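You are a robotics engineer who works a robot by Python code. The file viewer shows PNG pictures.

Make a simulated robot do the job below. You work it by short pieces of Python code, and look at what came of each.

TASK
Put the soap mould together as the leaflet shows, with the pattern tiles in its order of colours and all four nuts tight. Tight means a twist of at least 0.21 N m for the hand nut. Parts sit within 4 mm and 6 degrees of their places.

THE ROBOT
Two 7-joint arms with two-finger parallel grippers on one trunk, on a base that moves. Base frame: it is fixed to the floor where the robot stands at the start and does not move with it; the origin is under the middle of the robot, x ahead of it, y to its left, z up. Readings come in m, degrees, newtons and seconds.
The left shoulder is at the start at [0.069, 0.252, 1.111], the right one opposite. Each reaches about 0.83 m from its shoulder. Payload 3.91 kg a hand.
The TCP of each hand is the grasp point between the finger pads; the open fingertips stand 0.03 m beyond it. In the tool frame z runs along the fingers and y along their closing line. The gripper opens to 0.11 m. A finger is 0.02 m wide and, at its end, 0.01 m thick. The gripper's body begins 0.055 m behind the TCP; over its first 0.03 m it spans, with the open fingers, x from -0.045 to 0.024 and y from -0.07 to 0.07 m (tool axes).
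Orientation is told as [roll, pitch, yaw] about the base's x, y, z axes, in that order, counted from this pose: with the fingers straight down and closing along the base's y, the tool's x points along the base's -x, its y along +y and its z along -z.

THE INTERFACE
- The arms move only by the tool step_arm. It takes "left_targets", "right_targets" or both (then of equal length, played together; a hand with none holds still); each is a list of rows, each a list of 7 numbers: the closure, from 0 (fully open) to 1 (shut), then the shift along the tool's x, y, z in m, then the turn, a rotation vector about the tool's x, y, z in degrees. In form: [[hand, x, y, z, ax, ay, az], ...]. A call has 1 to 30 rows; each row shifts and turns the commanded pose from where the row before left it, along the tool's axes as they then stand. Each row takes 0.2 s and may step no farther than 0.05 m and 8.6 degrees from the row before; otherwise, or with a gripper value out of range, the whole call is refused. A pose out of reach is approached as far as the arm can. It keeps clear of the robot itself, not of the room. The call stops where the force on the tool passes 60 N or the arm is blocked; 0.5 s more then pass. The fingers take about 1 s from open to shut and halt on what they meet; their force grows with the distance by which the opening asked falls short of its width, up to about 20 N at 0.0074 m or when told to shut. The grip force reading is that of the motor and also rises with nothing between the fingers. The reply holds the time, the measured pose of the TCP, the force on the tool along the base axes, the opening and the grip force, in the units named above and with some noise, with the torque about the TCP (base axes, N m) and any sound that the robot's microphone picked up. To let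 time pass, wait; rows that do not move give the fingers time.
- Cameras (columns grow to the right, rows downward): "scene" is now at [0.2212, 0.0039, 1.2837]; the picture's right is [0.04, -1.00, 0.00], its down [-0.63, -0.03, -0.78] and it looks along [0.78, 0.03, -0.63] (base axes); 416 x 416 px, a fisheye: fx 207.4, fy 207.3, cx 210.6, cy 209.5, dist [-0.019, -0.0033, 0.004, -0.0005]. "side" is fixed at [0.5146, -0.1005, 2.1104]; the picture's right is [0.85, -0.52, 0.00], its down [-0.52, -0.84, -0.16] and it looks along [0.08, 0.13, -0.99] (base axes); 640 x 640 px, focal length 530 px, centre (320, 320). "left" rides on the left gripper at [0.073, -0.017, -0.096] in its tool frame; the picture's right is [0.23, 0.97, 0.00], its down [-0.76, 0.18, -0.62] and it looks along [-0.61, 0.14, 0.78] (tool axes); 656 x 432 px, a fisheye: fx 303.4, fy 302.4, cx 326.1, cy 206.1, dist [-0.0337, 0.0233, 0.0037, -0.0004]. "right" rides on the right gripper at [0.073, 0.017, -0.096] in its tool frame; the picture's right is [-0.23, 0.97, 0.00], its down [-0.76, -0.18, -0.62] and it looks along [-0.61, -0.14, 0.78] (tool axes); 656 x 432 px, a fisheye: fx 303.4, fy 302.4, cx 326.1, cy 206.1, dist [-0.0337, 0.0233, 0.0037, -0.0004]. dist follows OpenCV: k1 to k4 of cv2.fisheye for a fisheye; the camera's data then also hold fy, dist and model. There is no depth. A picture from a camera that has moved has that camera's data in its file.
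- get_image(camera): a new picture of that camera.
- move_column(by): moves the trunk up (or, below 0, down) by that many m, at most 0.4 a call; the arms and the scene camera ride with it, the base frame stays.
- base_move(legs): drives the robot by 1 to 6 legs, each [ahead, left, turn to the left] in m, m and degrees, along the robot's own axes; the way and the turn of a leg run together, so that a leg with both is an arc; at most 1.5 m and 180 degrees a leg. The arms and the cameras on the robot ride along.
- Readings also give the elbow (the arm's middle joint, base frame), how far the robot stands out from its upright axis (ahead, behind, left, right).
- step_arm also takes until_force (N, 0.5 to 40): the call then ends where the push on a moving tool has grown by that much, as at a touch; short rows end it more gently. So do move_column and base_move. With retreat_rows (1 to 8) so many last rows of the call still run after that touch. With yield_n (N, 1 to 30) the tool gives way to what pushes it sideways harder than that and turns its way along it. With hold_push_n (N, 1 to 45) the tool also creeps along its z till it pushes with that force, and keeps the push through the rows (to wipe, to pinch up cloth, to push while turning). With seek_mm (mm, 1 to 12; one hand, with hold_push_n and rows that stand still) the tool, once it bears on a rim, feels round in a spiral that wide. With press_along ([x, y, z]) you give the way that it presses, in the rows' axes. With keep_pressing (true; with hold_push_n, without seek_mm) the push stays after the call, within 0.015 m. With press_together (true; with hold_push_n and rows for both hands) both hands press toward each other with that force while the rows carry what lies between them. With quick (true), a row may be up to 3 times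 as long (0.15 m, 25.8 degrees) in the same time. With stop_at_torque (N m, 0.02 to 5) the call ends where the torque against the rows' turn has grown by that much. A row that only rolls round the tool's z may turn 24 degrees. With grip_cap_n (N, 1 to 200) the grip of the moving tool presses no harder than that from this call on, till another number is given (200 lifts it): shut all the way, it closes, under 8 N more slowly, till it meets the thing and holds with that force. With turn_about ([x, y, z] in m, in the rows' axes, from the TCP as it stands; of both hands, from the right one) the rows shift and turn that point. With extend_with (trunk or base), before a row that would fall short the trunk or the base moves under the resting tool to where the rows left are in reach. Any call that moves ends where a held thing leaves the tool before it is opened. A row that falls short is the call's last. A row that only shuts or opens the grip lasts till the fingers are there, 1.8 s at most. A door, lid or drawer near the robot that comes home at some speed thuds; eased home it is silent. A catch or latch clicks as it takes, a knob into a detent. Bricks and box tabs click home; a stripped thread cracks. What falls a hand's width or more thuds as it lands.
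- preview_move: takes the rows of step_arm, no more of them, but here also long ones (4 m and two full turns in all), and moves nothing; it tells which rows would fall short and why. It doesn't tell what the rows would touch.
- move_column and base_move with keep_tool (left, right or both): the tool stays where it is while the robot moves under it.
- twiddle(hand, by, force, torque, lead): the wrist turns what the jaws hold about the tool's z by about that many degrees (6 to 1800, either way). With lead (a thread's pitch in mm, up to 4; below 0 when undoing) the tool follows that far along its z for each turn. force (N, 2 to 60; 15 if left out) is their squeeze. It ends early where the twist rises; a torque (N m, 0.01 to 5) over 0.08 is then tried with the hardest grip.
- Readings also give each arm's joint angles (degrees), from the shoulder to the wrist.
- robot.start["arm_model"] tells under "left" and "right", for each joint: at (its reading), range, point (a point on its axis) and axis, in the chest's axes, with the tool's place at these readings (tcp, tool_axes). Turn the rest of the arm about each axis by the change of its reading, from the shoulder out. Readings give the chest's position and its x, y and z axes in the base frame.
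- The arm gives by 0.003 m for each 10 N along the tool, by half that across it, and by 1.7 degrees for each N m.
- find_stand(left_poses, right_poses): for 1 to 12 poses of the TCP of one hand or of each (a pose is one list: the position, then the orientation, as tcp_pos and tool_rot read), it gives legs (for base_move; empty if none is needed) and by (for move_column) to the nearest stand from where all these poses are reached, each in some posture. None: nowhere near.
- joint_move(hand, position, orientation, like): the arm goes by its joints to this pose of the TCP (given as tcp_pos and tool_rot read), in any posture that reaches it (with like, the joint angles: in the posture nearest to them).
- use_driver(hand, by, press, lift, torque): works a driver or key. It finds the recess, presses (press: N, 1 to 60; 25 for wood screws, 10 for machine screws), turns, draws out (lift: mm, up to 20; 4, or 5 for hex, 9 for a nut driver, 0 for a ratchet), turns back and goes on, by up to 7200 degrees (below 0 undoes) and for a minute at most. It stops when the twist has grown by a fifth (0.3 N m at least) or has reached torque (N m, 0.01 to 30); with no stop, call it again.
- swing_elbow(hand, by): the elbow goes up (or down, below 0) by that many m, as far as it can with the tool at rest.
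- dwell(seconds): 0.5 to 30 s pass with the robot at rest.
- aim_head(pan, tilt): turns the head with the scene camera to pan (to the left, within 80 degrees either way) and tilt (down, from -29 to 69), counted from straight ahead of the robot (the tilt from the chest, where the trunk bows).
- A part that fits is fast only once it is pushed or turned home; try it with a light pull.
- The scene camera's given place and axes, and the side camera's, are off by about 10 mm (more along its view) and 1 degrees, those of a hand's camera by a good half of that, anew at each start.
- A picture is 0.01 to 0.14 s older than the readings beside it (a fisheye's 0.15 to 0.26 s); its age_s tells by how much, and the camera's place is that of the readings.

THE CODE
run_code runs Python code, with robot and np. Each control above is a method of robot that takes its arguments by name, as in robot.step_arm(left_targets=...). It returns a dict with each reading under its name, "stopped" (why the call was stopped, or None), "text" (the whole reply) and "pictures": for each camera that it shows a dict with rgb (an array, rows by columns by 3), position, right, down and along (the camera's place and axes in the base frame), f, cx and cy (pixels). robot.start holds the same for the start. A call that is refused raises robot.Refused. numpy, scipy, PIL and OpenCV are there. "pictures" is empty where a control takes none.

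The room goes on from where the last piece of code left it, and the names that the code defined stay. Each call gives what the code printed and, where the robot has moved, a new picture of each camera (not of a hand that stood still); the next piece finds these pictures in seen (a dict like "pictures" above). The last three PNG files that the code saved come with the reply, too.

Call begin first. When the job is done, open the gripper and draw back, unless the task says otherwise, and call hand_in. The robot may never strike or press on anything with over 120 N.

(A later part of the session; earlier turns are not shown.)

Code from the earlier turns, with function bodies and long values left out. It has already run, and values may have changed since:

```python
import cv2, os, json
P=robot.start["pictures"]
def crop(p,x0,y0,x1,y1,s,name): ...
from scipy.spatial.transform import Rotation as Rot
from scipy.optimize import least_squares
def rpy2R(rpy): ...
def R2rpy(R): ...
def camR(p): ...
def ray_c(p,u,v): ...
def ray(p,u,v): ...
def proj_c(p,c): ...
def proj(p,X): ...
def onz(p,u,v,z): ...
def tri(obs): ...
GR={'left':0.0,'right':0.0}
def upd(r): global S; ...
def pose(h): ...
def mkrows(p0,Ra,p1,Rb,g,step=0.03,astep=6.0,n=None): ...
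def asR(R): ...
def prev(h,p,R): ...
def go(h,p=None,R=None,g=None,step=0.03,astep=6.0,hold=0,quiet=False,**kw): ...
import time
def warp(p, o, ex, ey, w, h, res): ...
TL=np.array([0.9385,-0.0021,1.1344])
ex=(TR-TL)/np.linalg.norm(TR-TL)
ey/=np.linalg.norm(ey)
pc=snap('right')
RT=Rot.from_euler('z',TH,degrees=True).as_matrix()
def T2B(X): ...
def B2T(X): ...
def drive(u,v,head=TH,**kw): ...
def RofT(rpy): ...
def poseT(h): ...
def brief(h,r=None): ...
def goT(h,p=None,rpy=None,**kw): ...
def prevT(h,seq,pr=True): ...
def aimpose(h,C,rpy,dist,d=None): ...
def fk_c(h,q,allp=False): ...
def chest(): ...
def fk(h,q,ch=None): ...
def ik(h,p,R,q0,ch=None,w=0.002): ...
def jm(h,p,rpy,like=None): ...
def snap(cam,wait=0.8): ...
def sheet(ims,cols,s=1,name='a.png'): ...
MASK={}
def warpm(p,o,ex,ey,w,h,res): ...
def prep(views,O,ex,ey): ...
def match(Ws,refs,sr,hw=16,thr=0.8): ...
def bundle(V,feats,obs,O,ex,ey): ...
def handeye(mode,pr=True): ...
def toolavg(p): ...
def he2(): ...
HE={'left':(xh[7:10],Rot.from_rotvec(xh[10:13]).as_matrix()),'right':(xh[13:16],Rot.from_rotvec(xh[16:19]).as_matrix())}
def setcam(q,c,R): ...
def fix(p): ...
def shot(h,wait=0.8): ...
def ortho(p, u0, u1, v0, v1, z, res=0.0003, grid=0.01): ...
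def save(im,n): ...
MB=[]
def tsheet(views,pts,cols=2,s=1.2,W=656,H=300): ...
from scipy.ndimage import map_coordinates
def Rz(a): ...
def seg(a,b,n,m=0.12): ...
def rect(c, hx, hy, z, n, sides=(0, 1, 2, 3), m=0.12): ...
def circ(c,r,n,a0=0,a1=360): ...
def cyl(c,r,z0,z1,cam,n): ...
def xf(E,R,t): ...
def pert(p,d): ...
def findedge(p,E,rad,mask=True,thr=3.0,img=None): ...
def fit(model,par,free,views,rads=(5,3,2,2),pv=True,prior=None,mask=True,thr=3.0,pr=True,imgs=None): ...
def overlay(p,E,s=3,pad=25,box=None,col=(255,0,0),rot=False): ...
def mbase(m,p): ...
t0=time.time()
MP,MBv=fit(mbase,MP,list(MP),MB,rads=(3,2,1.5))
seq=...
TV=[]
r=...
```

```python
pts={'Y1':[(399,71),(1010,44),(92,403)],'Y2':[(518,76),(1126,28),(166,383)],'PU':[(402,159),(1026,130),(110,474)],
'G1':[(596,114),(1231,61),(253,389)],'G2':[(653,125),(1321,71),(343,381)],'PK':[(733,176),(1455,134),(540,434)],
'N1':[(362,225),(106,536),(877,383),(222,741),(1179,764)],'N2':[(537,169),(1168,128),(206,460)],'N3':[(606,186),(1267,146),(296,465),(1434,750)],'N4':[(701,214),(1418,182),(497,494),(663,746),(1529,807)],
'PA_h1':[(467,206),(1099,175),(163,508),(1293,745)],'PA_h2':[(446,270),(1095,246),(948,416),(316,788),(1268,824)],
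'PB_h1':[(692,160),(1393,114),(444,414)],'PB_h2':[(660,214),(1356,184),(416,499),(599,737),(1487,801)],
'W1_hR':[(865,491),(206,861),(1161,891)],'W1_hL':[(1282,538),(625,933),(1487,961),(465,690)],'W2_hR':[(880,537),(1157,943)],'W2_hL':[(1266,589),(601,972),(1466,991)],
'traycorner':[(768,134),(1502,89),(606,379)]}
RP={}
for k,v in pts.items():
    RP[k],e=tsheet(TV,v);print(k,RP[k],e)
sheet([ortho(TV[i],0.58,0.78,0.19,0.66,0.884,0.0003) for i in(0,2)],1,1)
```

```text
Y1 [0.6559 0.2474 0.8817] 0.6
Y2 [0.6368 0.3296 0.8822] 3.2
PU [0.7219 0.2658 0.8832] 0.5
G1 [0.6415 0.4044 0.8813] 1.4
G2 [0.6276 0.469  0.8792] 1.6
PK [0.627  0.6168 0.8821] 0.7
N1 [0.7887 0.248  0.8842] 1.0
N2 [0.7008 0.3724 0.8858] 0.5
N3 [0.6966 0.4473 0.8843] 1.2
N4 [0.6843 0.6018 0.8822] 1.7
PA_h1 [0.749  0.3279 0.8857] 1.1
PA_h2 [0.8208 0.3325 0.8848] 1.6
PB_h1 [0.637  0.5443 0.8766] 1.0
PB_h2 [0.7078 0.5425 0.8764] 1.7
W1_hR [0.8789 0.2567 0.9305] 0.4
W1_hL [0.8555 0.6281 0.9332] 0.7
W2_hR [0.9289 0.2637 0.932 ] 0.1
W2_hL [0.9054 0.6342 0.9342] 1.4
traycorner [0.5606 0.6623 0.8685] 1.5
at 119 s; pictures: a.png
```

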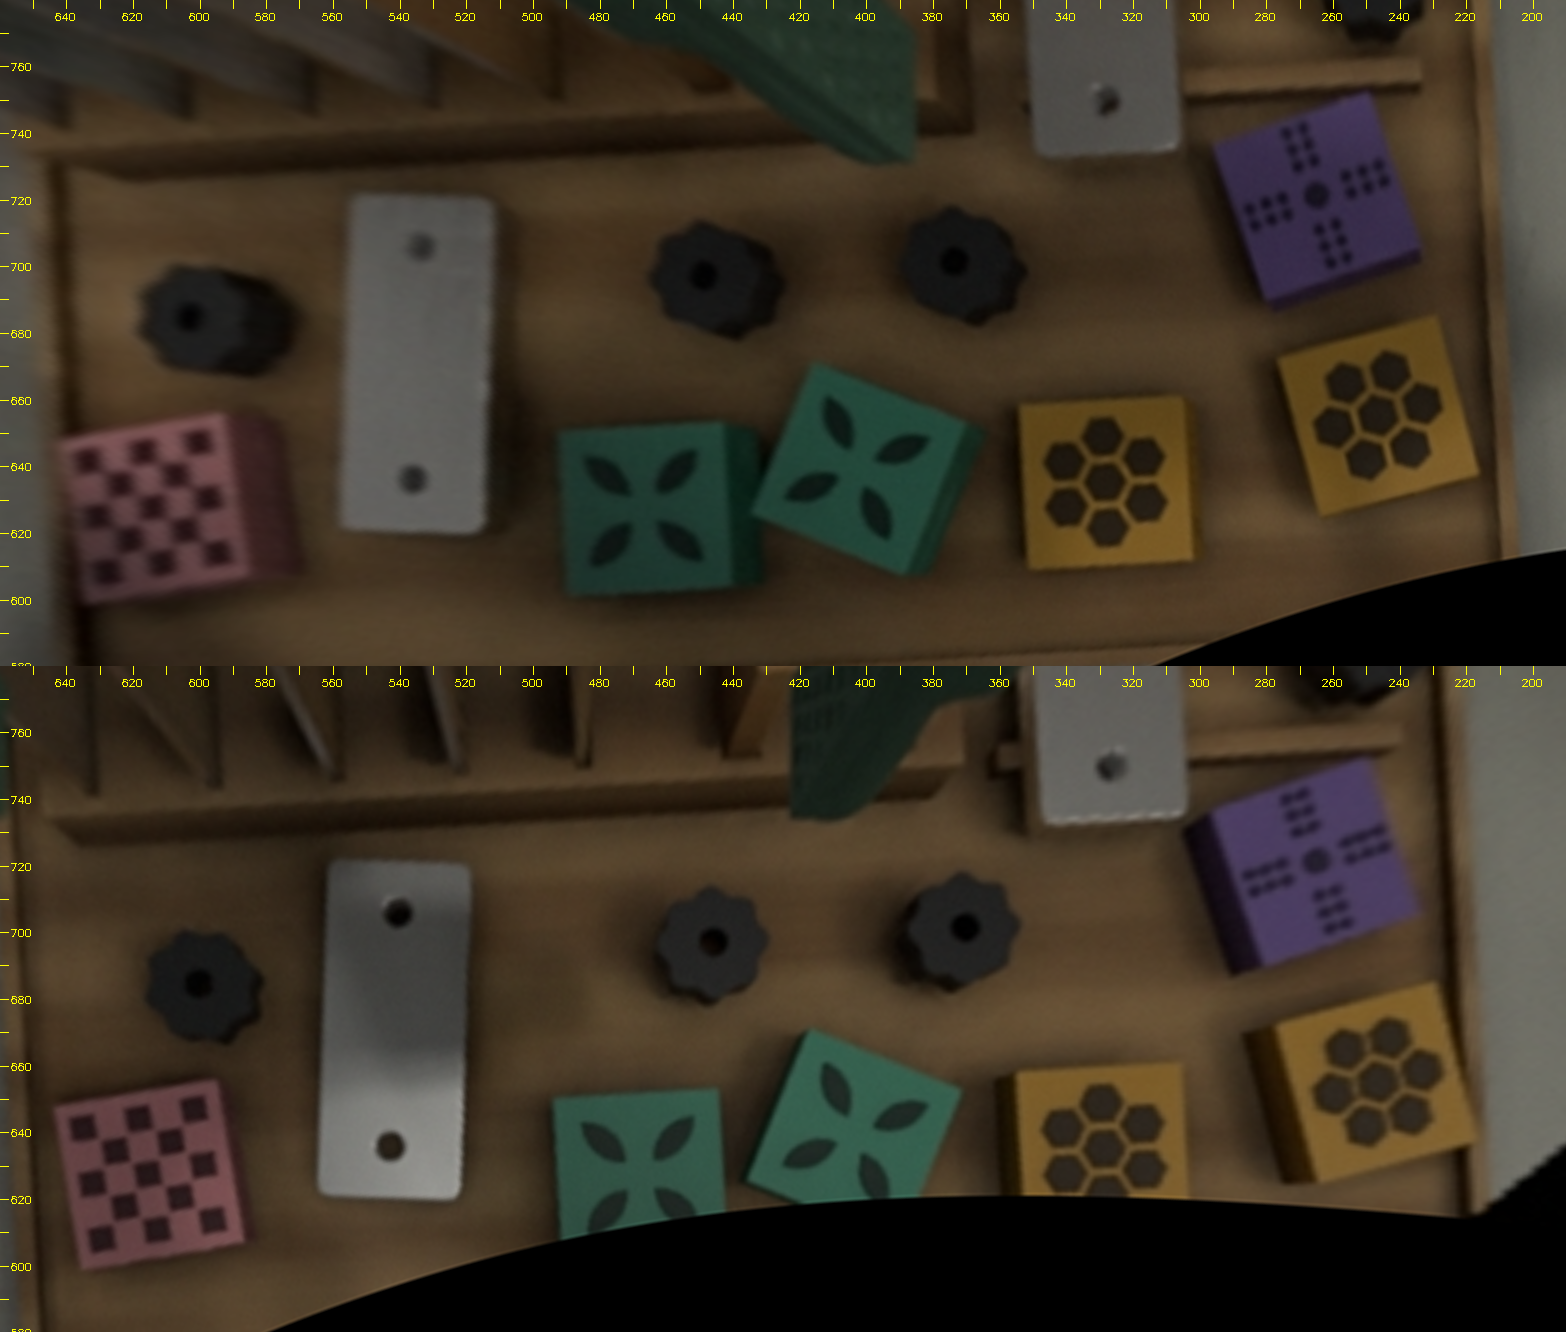

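```python
def box(c,hx,hy,z0,z1,a,cam,n=8,m=0.12,bottom=True,vert=False):
    R=Rz(a);t=np.array([c[0],c[1],0]);k=R.T@(cam-t)
    E=[rect([0,0],hx,hy,z1,n,m=m)]
    vis=[i for i,s in enumerate((-k[0]-hx,k[1]-hy,k[0]-hx,-k[1]-hy)) if s>0.25*(k[2]-z1)]
    if bottom and vis: E.append(rect([0,0],hx,hy,z0,n,sides=vis,m=m))
    return xf(np.vstack(E),R,t)
TN=['Y1','PU','G1','PK','Y2','G2']
def tiles(m,p,names=TN):
    out=[]
    for k in names:
        R=Rz(m['a'+k]);t=np.array([m['u'+k],m['v'+k],0]);h=m['s']/2
        out.append(xf(rect([0,0],h,h,m['z'],8),R,t))
        kk=Rz(TP0['a'+k]).T@(p['p0']-[TP0['u'+k],TP0['v'+k],0])
        vis=[i for i,s in enumerate((-kk[0]-0.025,kk[1]-0.025,kk[0]-0.025,-kk[1]-0.025)) if s>0.1]
        if vis: out.append(xf(rect([0,0],h,h,m['z0'],6,sides=vis),R,t))
    return np.vstack(out)
TP0=dict(s=0.05,z=0.882,z0=0.868)
for k,a in zip(TN,(15,17,-22,9,2,3)): TP0['u'+k],TP0['v'+k],TP0['a'+k]=RP[k][0],RP[k][1],-a
TP0['vY2']=0.3285;TP0['uY2']=0.6355;TP0['vG2']=0.4675
for q in TV:q['p0']=q['position'].copy()
sheet([overlay(TV[i],tiles(TP0,TV[i]),s=2.4,box=(0,0,656,190)) for i in(0,1,2)],1,1,'a.png')
f2=fix(pc) if 'R' in pc else None
save(warp(pc,TL+0.27*ex+0.225*ey,ex,ey,0.13,0.06,0.0001),'b.png')
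```

```text
at 119 s; pictures: a.png, b.png
```

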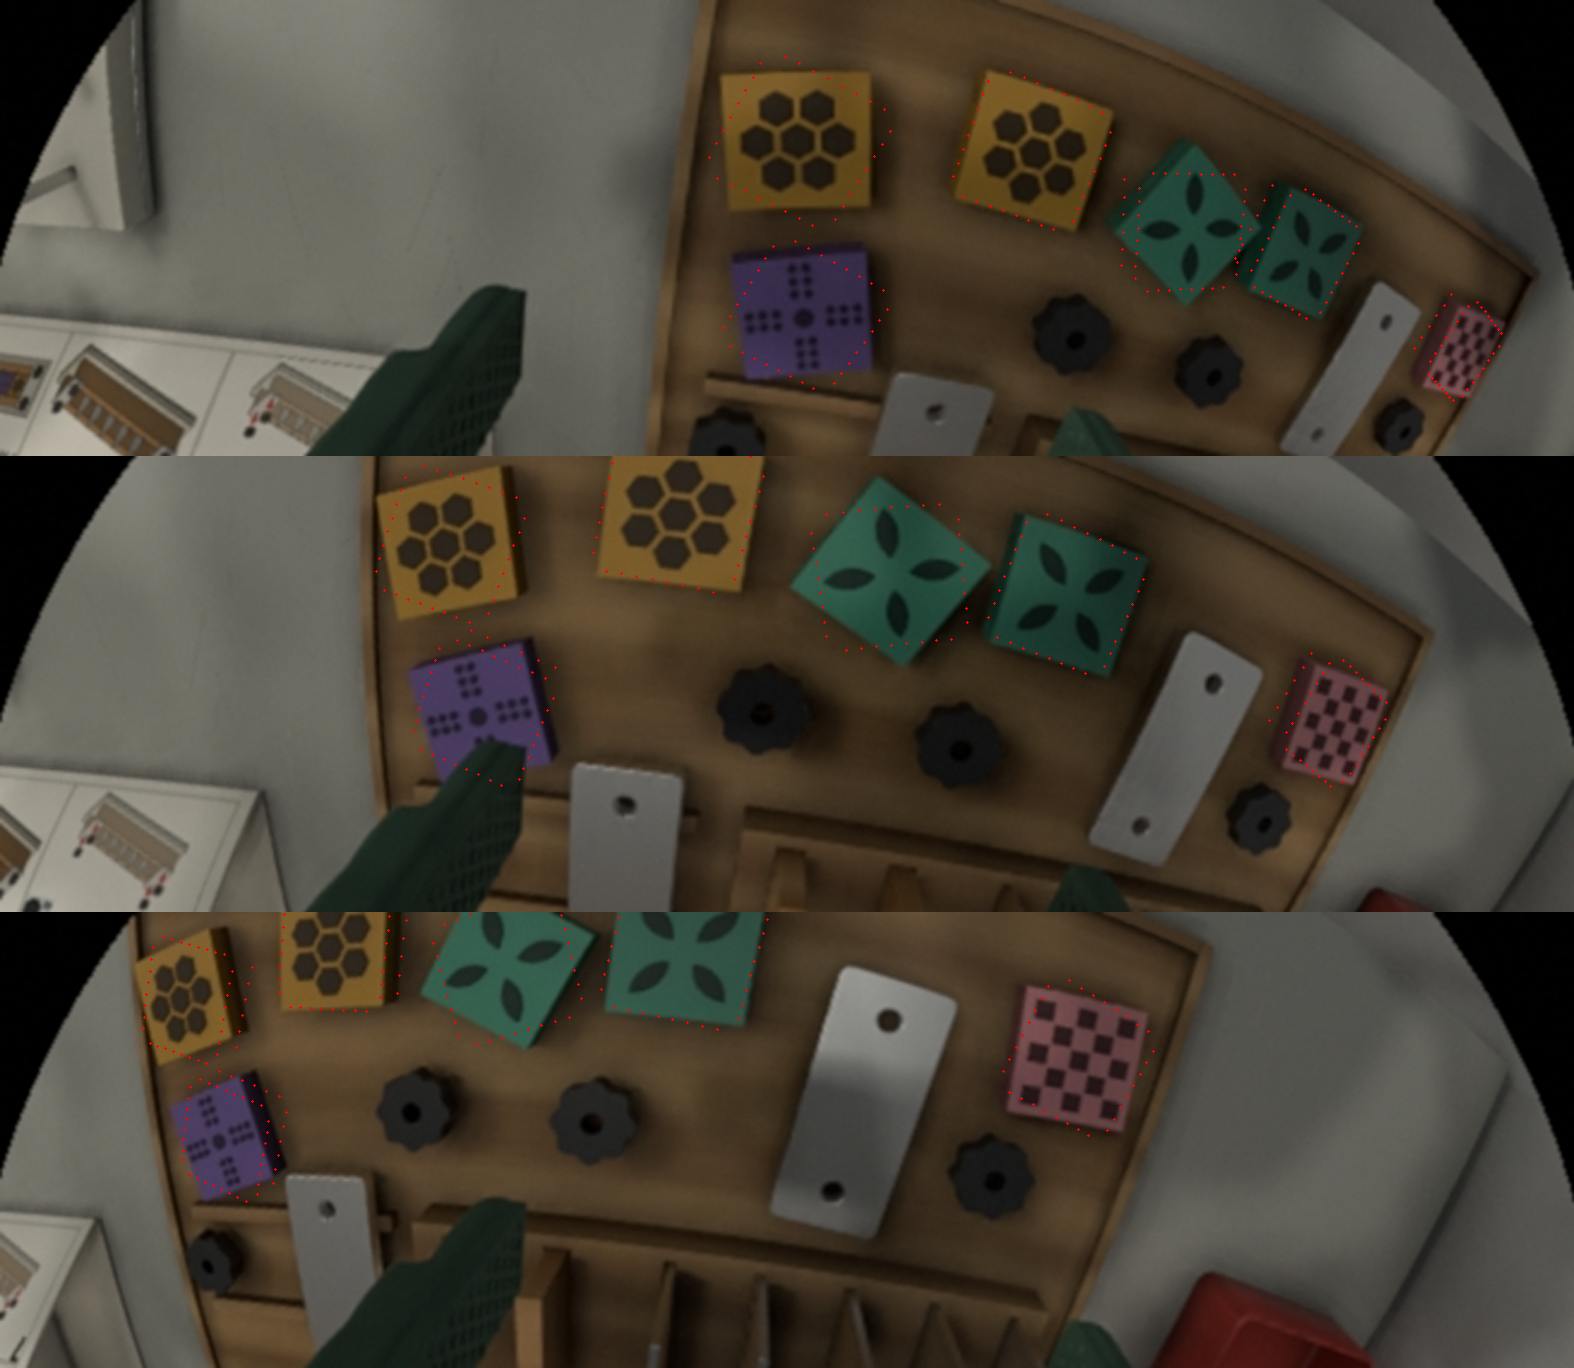

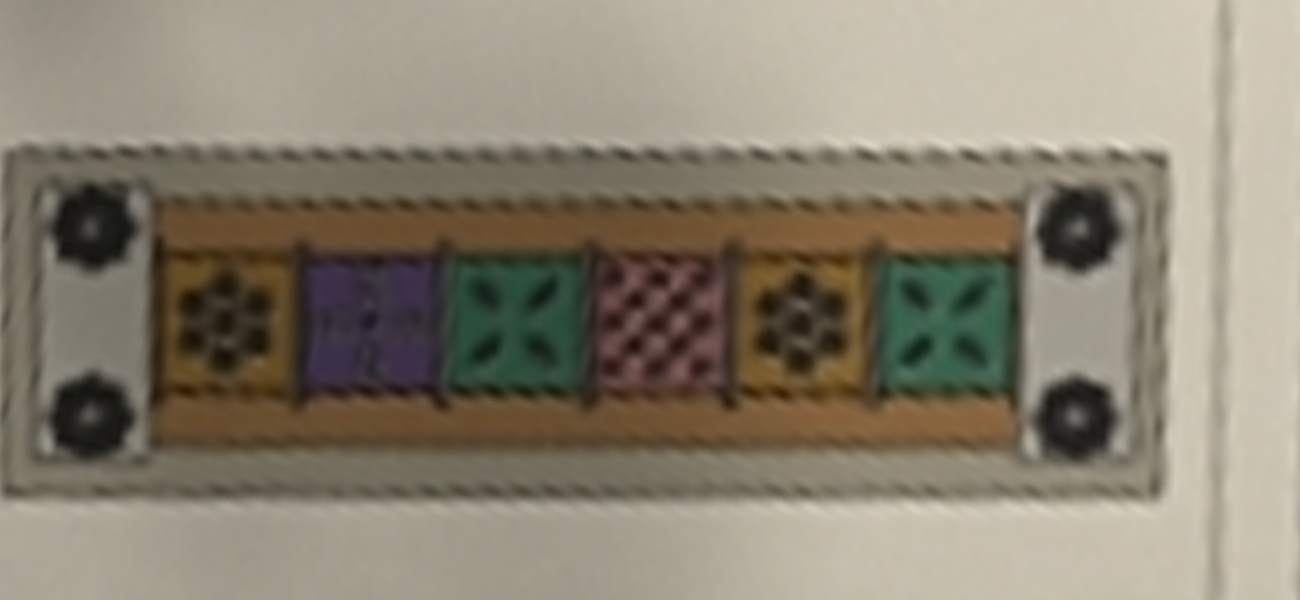

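```python
for k in TN: TP0['a'+k]*=-1
TP,TVv=fit(tiles,TP0,list(TP0),TV[:3],rads=(4,3,2,1.5),thr=2)
sheet([overlay(TVv[i],tiles(TP,TVv[i]),s=2.4,box=(0,0,656,190)) for i in(0,1,2)],1,1,'a.png')
```

```text
{'s': 49.86, 'z': 882.9, 'z0': 870.23, 'uY1': 655.54, 'vY1': 246.82, 'aY1': 15.02, 'uPU': 721.91, 'vPU': 265.24, 'aPU': 19.02, 'uG1': 639.68, 'vG1': 403.65, 'aG1': -22.16, 'uPK': 627.74, 'vPK': 615.75, 'aPK': 9.53, 'uY2': 635.35, 'vY2': 328.97, 'aY2': 3.29, 'uG2': 627.5, 'vG2': 467.98, 'aG2': 3.34} n [209, 180, 170] med px [0.11, 0.08, 0.08]
 view shifts mm [[0.1, 0.1, 0.2], [-0.4, -0.2, 0.2], [0.3, 0.1, -0.4]]
at 119 s; pictures: a.png
```

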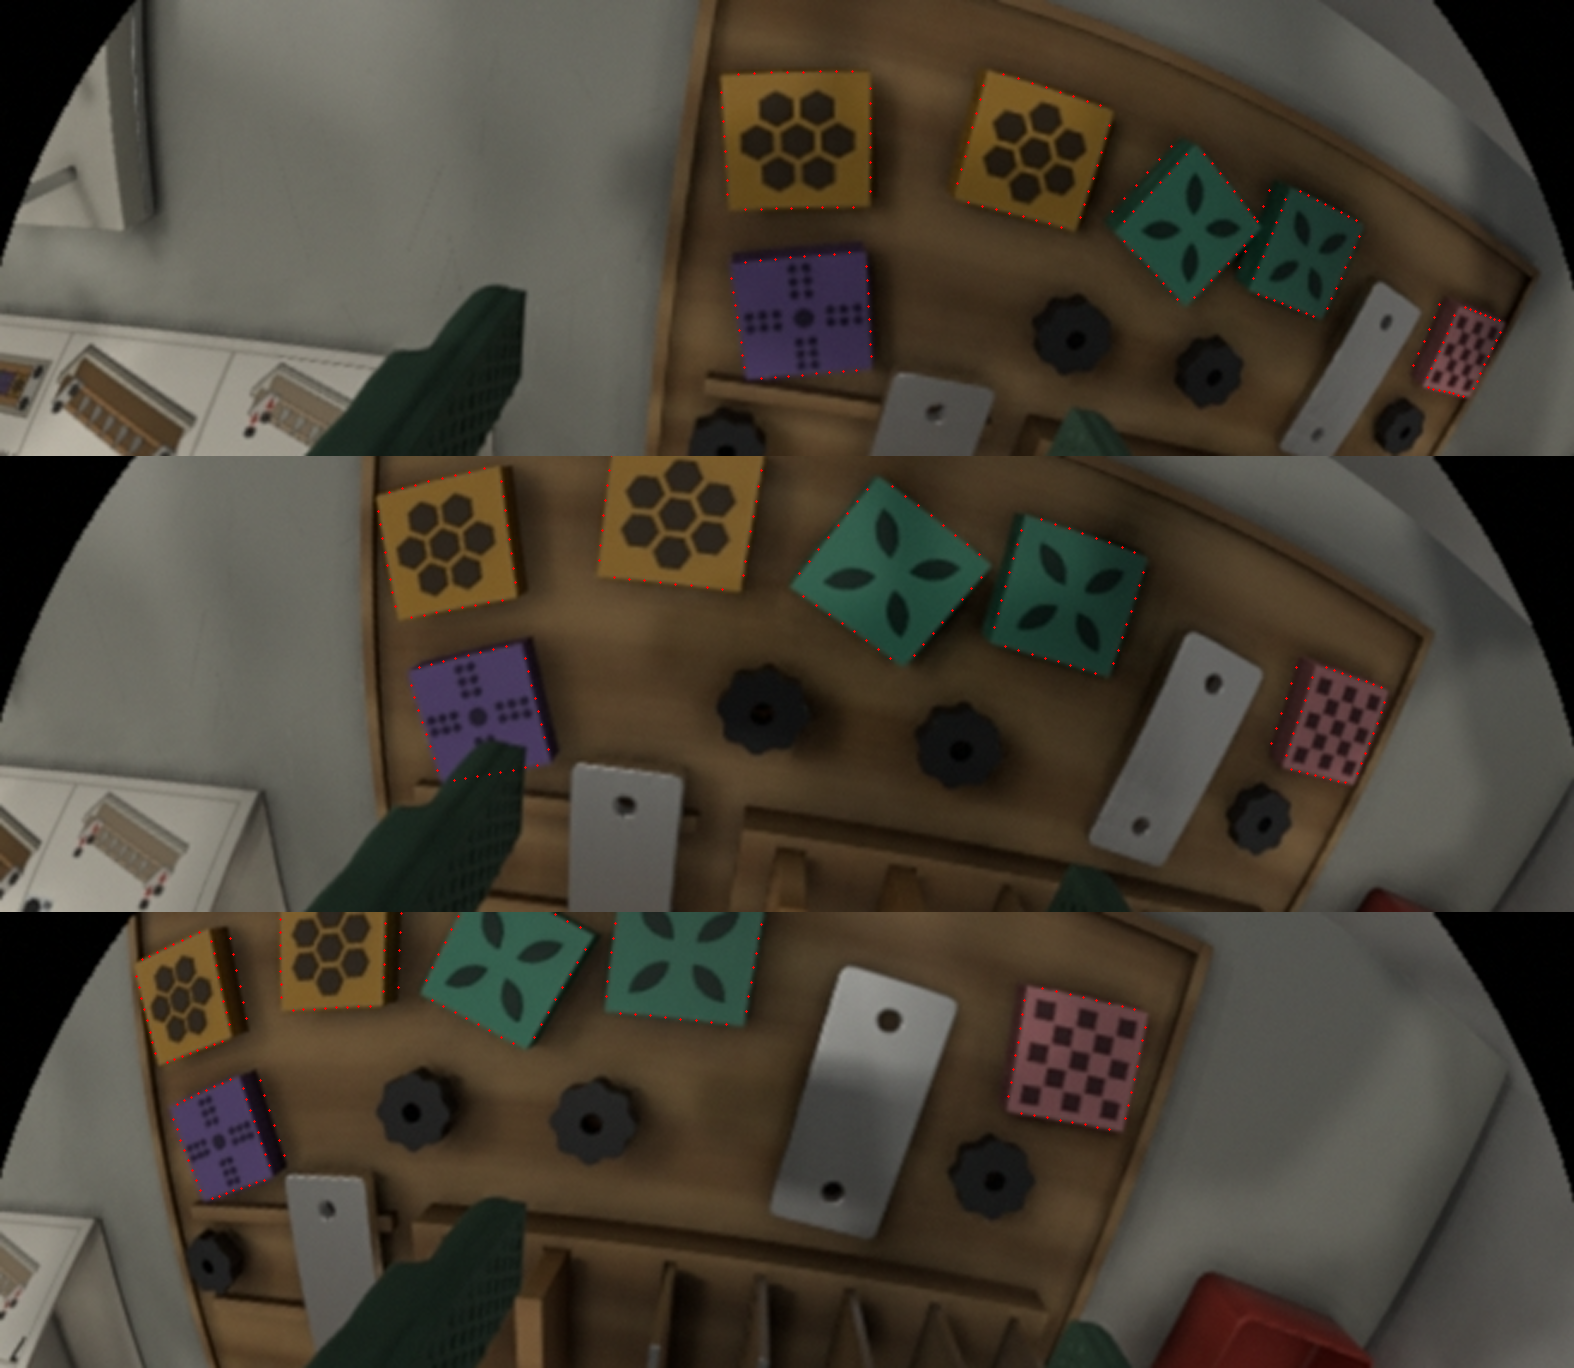

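```python
goT('left',[0.62,0.14,1.02],[0,-10,15]);x1=shot('left')
goT('left',[0.63,0.24,1.00],[0,-15,0]);x2=shot('left')
sheet([ortho(q,0.57,0.80,0.17,0.32,0.875,0.0003) for q in (x1,x2,TVv[1],TVv[2])],4,0.8,'a.png')
sheet([ortho(TV[i],0.82,0.96,0.22,0.67,0.932,0.0003) for i in(3,4,5)],1,1,'b.png')
```

```text
left t 120.6 uvz [0.6215 0.1409 1.0203] rpy [  0.5 -10.   15.2] F [-0.4 -1.1  0.1] M [ 0.02  0.01 -0.01] open 0.1102 gf 0.1 stop None
left t 122.7 uvz [0.6282 0.239  1.0007] rpy [ -0.1 -15.    0.1] F [-0.9  0.7  0.1] M [-0.    0.01  0.01] open 0.1102 gf 0.1 stop None
at 123 s; pictures: scene, left, side, a.png, b.png
```

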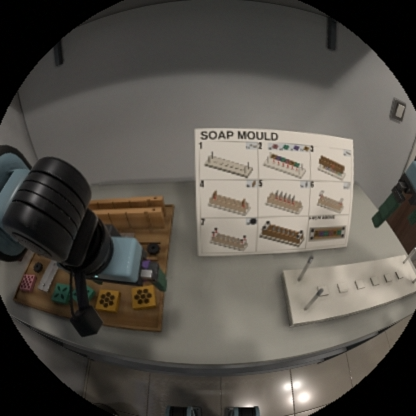

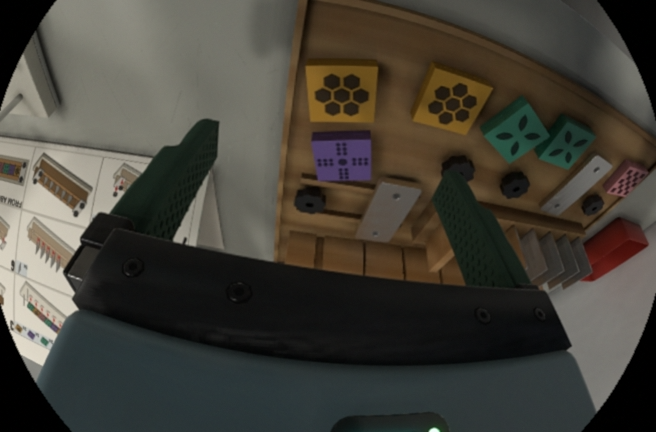

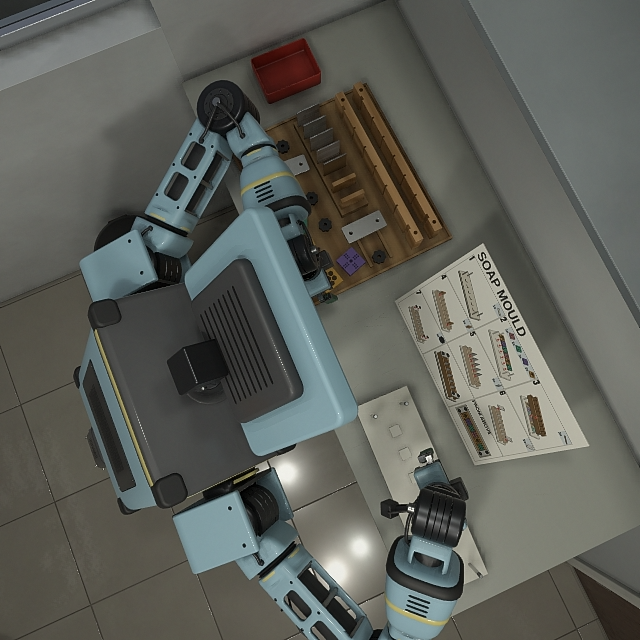

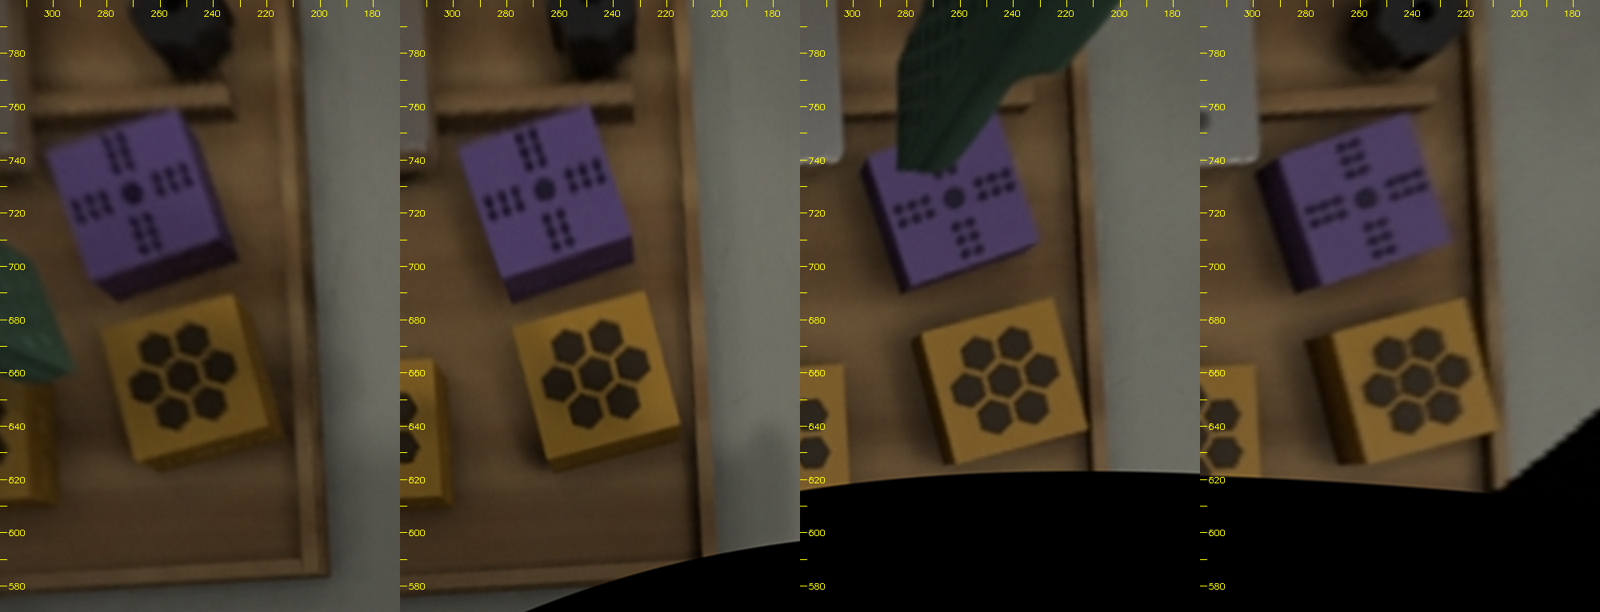

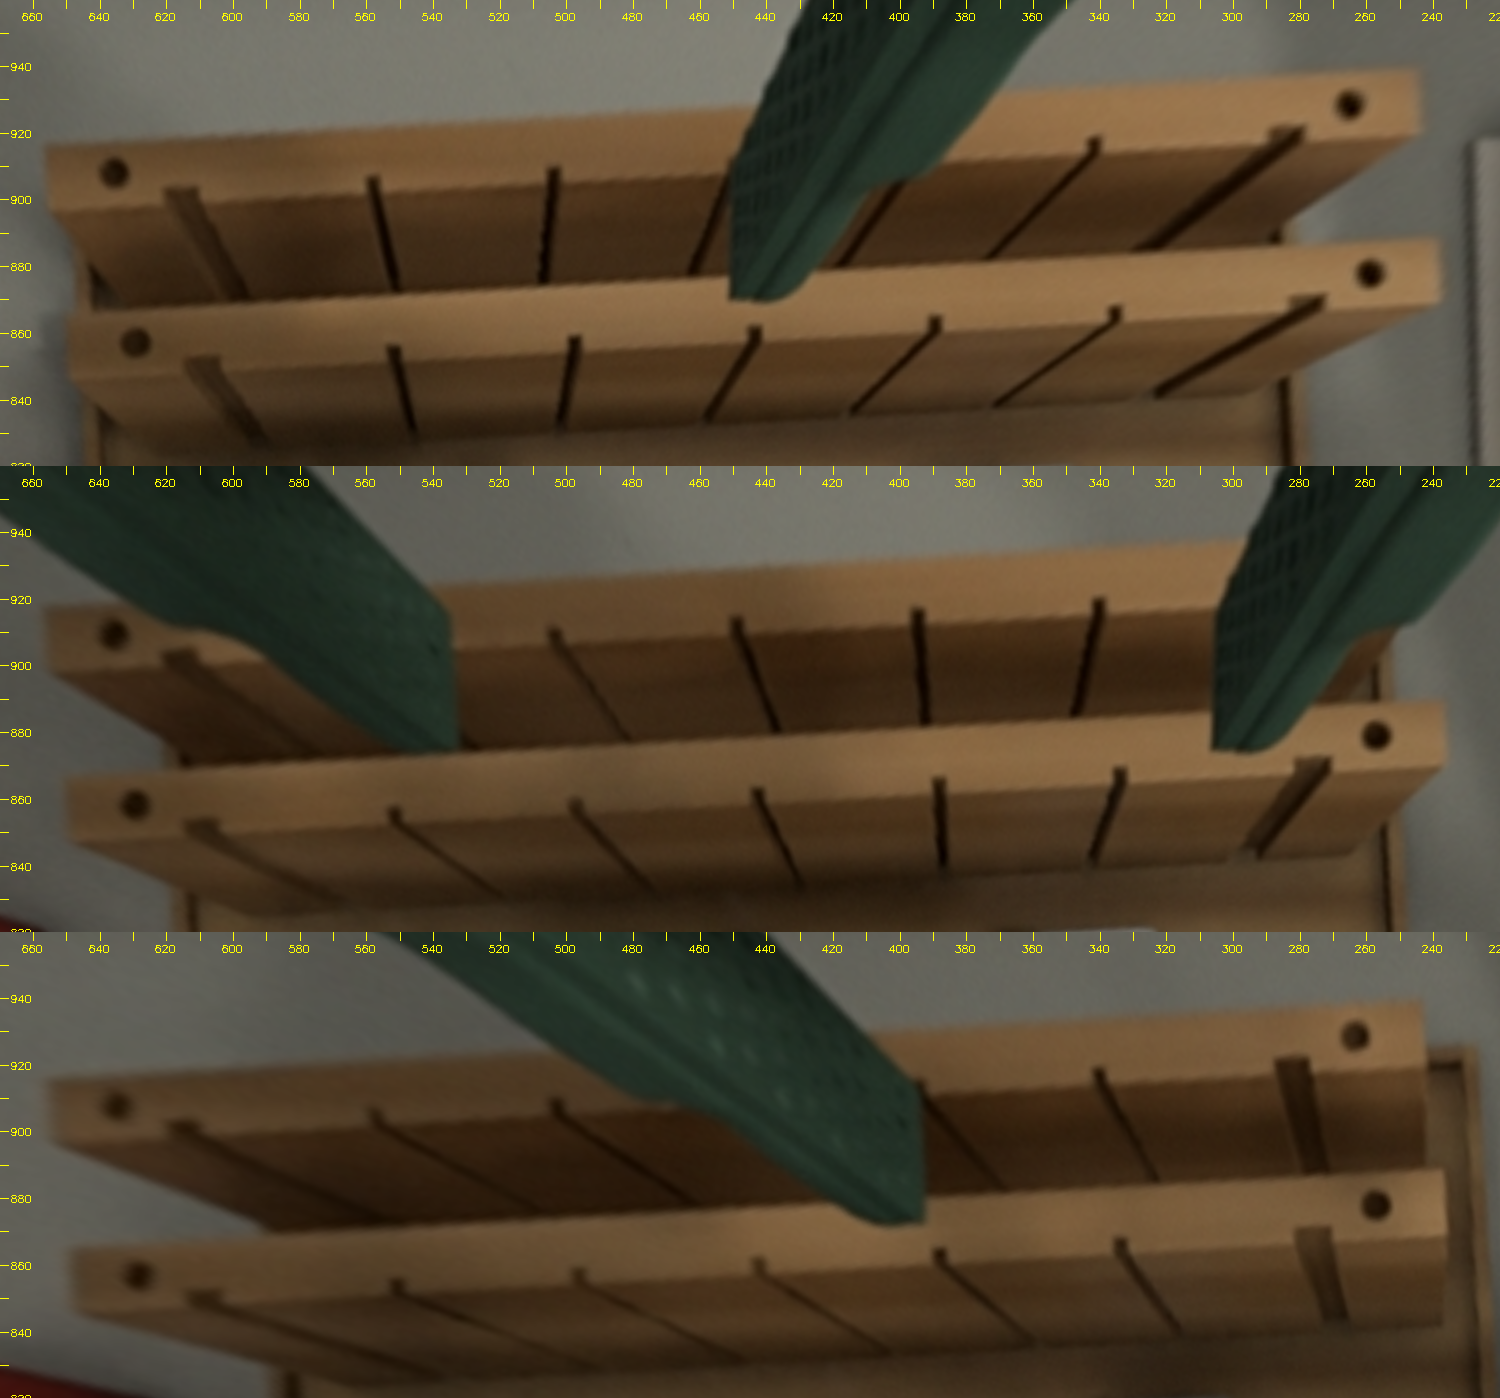

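```python
EST={}
def readT(h):
    p,R=pose(h);return B2T(p),RT.T@R
def sync(h): EST[h]=readT(h)
def mv(h,p=None,R=None,g=None,step=0.03,astep=6.0,hold=0,quiet=False,n=None,**kw):
    if h not in EST: sync(h)
    p0,Ra=EST[h]
    p=p0 if p is None else np.array(p,float);Rb=Ra if R is None else asR(R)
    if g is not None: GR[h]=g
    rows=mkrows(p0,Ra,p,Rb,GR[h],step,astep,n)+[[GR[h],0,0,0,0,0,0]]*hold
    for i in range(0,len(rows),30):
        r=upd(robot.step_arm(**{h+'_targets':rows[i:i+30]},**kw))
        if r['stopped']: break
    a,A=readT(h);e=np.linalg.norm(a-p);ea=np.degrees(Rot.from_matrix(A@Rb.T).magnitude())
    if r['stopped'] or e>0.003 or ea>0.8:
        sync(h)
        if not r['stopped']: print('  ! off by',np.round((a-p)*1000,1),round(ea,2))
    else: EST[h]=(p,Rb)
    if not quiet or r['stopped']: brief(h,r)
    snd=[l for l in r['text'].split('\n') if 'sound' in l or 'heard' in l]
    if snd: print(snd)
    return r
def rel(h,d,**kw):
    if h not in EST: sync(h)
    return mv(h,EST[h][0]+np.array(d,float),**kw)
_drive=drive
def drive(*a,**k):
    r=_drive(*a,**k);EST.clear();return r
def toolof(q):
    R=camR(q)@HE[q['cam']][1].T;return q['position']-R@HE[q['cam']][0],R
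def grip(h,w,hold=2,**kw):
    GR[h]=float(np.clip(1-w/0.11,0,1))
    r=upd(robot.step_arm(**{h+'_targets':[[GR[h],0,0,0,0,0,0]]*(1+hold)},**kw));brief(h,r);return r
def locate(q,model,par,rads=(3,2,1.5),thr=2,mask=True):
    q['p0']=q['position'].copy()
    _,v=fit(model,par,[],[q],rads=rads,thr=thr,mask=mask);a,A=toolof(v[0]);return a,A,v[0]
sync('left')
mv('left',[0.668,0.25,0.99],[0,0,15])
for i in range(5):
    q=shot('left');a,A,v=locate(q,tiles,TP)
    print('est',EST['left'][0]*1000,'read',q['tp']*1000,'vis',a*1000,R2rpy(A))
    if i<4:
        rel('left',[0,0.01,0.01],quiet=True);rel('left',[0,-0.01,-0.01],quiet=True)
```

```text
left t 124.6 uvz [0.6679 0.2503 0.9911] rpy [-0.2  0.1 15.1] F [ 0.3 -0.4  0.3] M [0.   0.   0.01] open 0.1102 gf 0.2 stop None
{} n [203] med px [0.12]
est [668. 250. 990.] read [668.2512 250.1278 991.2578] vis [669.1109 250.3743 991.4317] [-0.1262 -0.1189 14.8998]
{} n [203] med px [0.12]
est [668. 250. 990.] read [668.368  248.7205 990.8811] vis [669.0981 249.5146 991.0377] [-0.1281 -0.1307 14.8752]
{} n [203] med px [0.11]
est [668. 250. 990.] read [669.5418 249.3093 989.3746] vis [669.3429 250.3172 989.9228] [-0.0658 -0.0756 14.9014]
{} n [202] med px [0.14]
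est [668. 250. 990.] read [667.9974 249.6575 989.942 ] vis [668.5951 250.1874 990.7776] [-0.0874 -0.0534 14.8751]
{} n [202] med px [0.11]
est [668. 250. 990.] read [668.8918 249.664  989.5209] vis [669.3536 250.4078 990.0576] [-0.1127 -0.0881 14.8922]
at 134 s; pictures: scene, left, side
```

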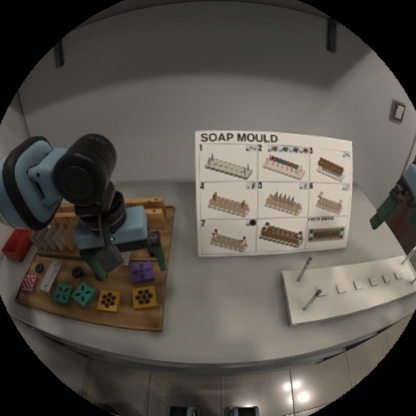

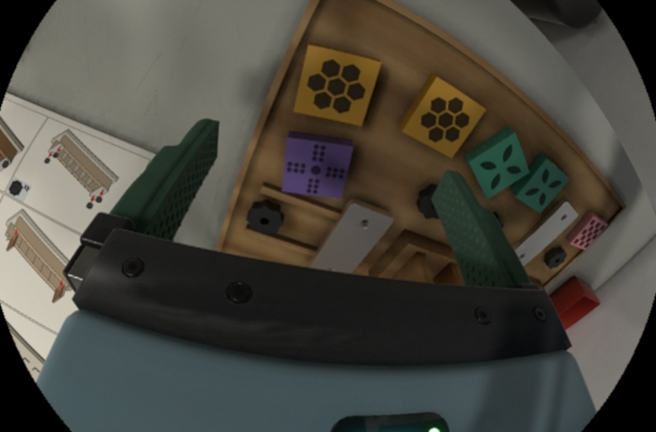

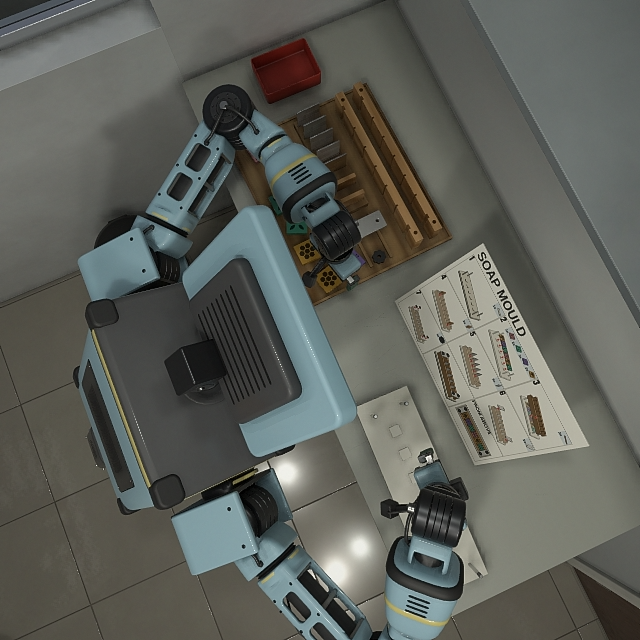

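```python
def vsync(h,model,par,**k):
    q=shot(h);a,A,v=locate(q,model,par,**k)
    e=EST[h];print(' vis-est mm',np.round((a-e[0])*1000,2),'vis rpy',np.round(R2rpy(A),2))
    EST[h]=(a,A);return v
k='Y1'
c=np.array([TP['u'+k],TP['v'+k],0])
mv('left',c+[0,0,0.945],[0,0,TP['a'+k]],g=1-0.058/0.11,hold=3)
q=shot('left');q['p0']=q['position'].copy()
save(overlay(q,tiles(TP,q),s=2.2,box=(0,0,656,300)),'a.png')
r=mv('left',c+[0,0,0.9075],step=0.005,until_force=4)
q=shot('left');q['p0']=q['position'].copy()
save(overlay(q,tiles(TP,q),s=2.2,box=(0,0,656,300)),'b.png')
```

```text
left t 134.6 uvz [0.6554 0.2482 0.9447] rpy [-0.1  0.  14.8] F [-0.4 -0.1  0.2] M [-0.01  0.02 -0.02] open 0.0579 gf 0.0 stop None
left t 137.4 uvz [0.6575 0.2471 0.9075] rpy [-0.1  0.  14.8] F [-0.4  0.   0.1] M [ 0.02 -0.03 -0.02] open 0.0579 gf 0.0 stop None
at 138 s; pictures: scene, left, side, a.png, b.png
```

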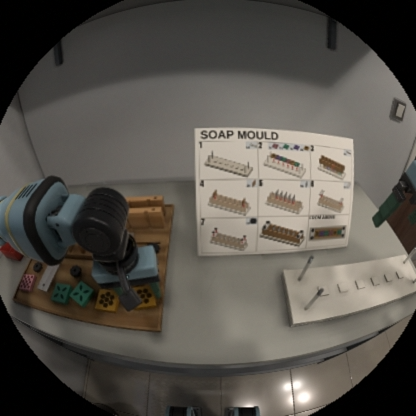

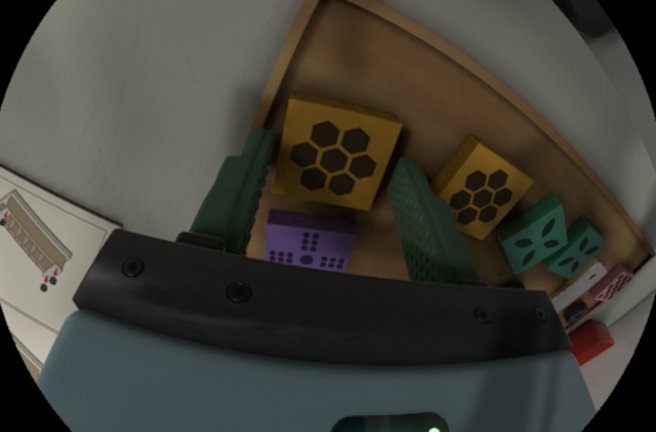

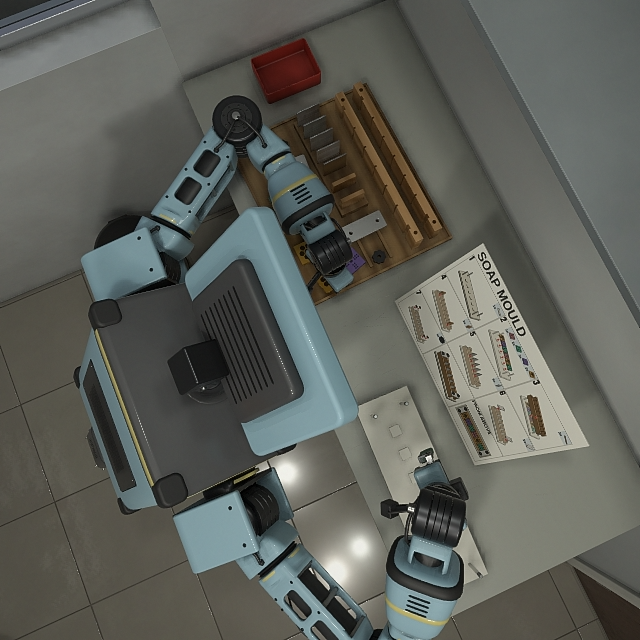

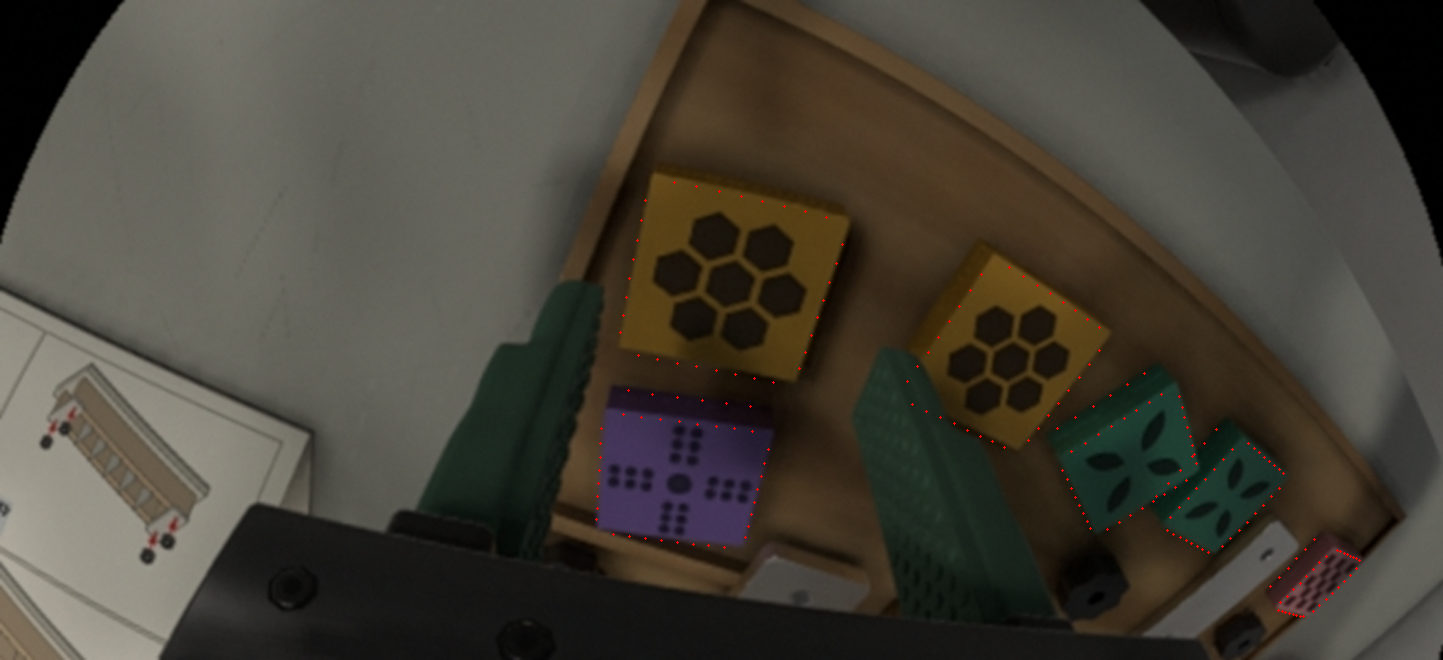

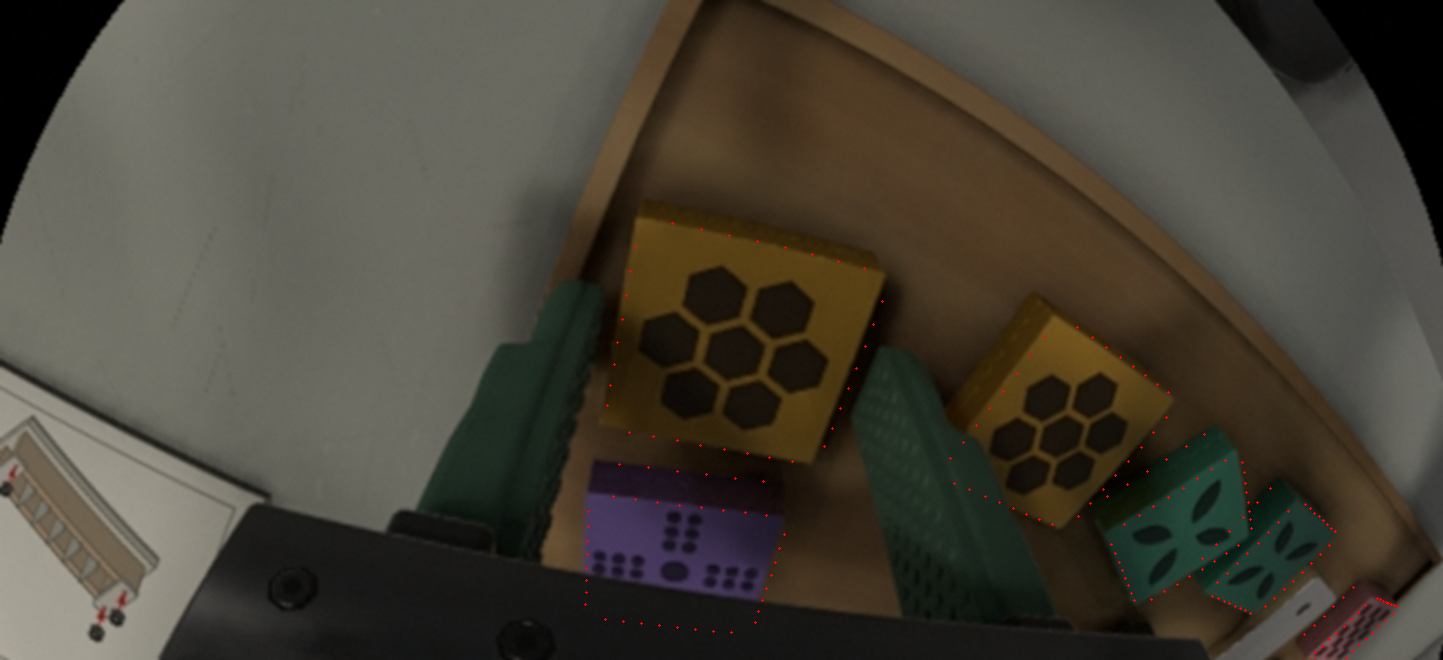

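```python
BODY={'left':[(0,432),(0,300),(70,298),(112,225),(180,238),(320,262),(455,280),(550,287),(656,300),(656,432)],
      'right':[(0,432),(0,330),(112,300),(205,296),(350,280),(494,250),(575,235),(656,280),(656,432)]}
def toolcam(h):
    p=dict(P[h]);p['cam']=h;return setcam(p,HE[h][0],HE[h][1])
def hullmask(m,p,pts,val=0,dil=0):
    uv=proj(p,np.array(pts));hull=cv2.convexHull(np.round(uv).astype(np.int32));cv2.fillConvexPoly(m,hull,val)
    if dil: cv2.polylines(m,[hull],True,val,2*dil)
def boxpts(x0,x1,y0,y1,z0,z1): return [[x,y,z] for x in(x0,x1) for y in(y0,y1) for z in(z0,z1)]
def gmask(h,w,dil=2):
    m=np.full((432,656),255,np.uint8);cv2.fillPoly(m,[np.array(BODY[h],np.int32)],0)
    yy,xx=np.mgrid[:432,:656];m[np.hypot(xx-326,yy-206)>322]=0
    p=toolcam(h)
    for s in(-1,1):
        hullmask(m,p,boxpts(-0.009,0.009,s*w/2,s*(w/2+0.009),0.028,0.030)+boxpts(-0.011,0.011,s*w/2,s*(w/2+0.012),0.0,0.002),0,dil)
        hullmask(m,p,boxpts(-0.011,0.011,s*w/2,s*(w/2+0.02),-0.0,0.002)+boxpts(-0.013,0.013,s*w/2,s*(w/2+0.026),-0.055,-0.05),0,dil)
    return m
def locate(q,model,par,rads=(3,2,1.5),thr=2,mask=None):
    q['p0']=q['position'].copy()
    if mask is None: mask=gmask(q['cam'],q['open'])
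    _,v=fit(model,par,[],[q],rads=rads,thr=thr,mask=mask);a,A=toolof(v[0]);return a,A,v[0]
m=gmask('left',q['open'],0);im=q['rgb'].copy();im[cv2.Canny(m,50,100)>0]=(255,0,0);save(cv2.resize(im[:300],None,fx=2.2,fy=2.2),'a.png')
v=vsync('left',tiles,TP)
mv('left',c+[0,0,0.9065],[0,0,TP['aY1']],step=0.002,until_force=4)
grip('left',0)
rel('left',[0,0,0.03],step=0.01)
q=shot('left')
def intool(q): return setcam(dict(q),HE[q['cam']][0],HE[q['cam']][1])
def held_tile(m,p):
    R=Rot.from_euler('xyz',[m['ax'],m['ay'],m['az']],degrees=True).as_matrix()
    E=[rect([0,0],0.02493,0.02493,0,14,m=0.05),rect([0,0],0.02493,0.02493,0.0127,10,sides=(2,))]
    return xf(np.vstack(E),R,np.array([m['x'],m['y'],m['z']]))
HT0=dict(x=0,y=0,z=0.9065-0.8829,ax=0,ay=0,az=0)
HT,vv=fit(held_tile,HT0,list(HT0),[intool(q)],pv=False,mask=gmask('left',q['open']),thr=1.5,prior=dict(ax=1,ay=2))
save(overlay(vv[0],held_tile(HT,None),s=5),'b.png')
```

```text
{} n [170] med px [0.16]
 vis-est mm [1.81 0.94 1.05] vis rpy [-0.03 -0.   14.9 ]
left t 139.7 uvz [0.6545 0.2463 0.9056] rpy [-0.1  0.  14.8] F [-0.   0.2 -0.3] M [ 0.    0.   -0.01] open 0.0579 gf 0.0 stop None
left t 140.7 uvz [0.6544 0.2462 0.9057] rpy [-0.1  0.1 15.3] F [0.5 0.5 0.2] M [-0.03  0.04 -0.01] open 0.0491 gf 20.1 stop None
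left t 141.7 uvz [0.6548 0.2473 0.9362] rpy [ 0.   0.1 15.3] F [0.3 0.3 0.1] M [-0.01 -0.04  0.01] open 0.0491 gf 20.0 stop None
{'x': 0.05, 'y': 0.62, 'z': 24.02, 'ax': -0.17, 'ay': -0.32, 'az': 0.02} n [47] med px [0.15]
at 143 s; pictures: scene, left, side, a.png, b.png
```

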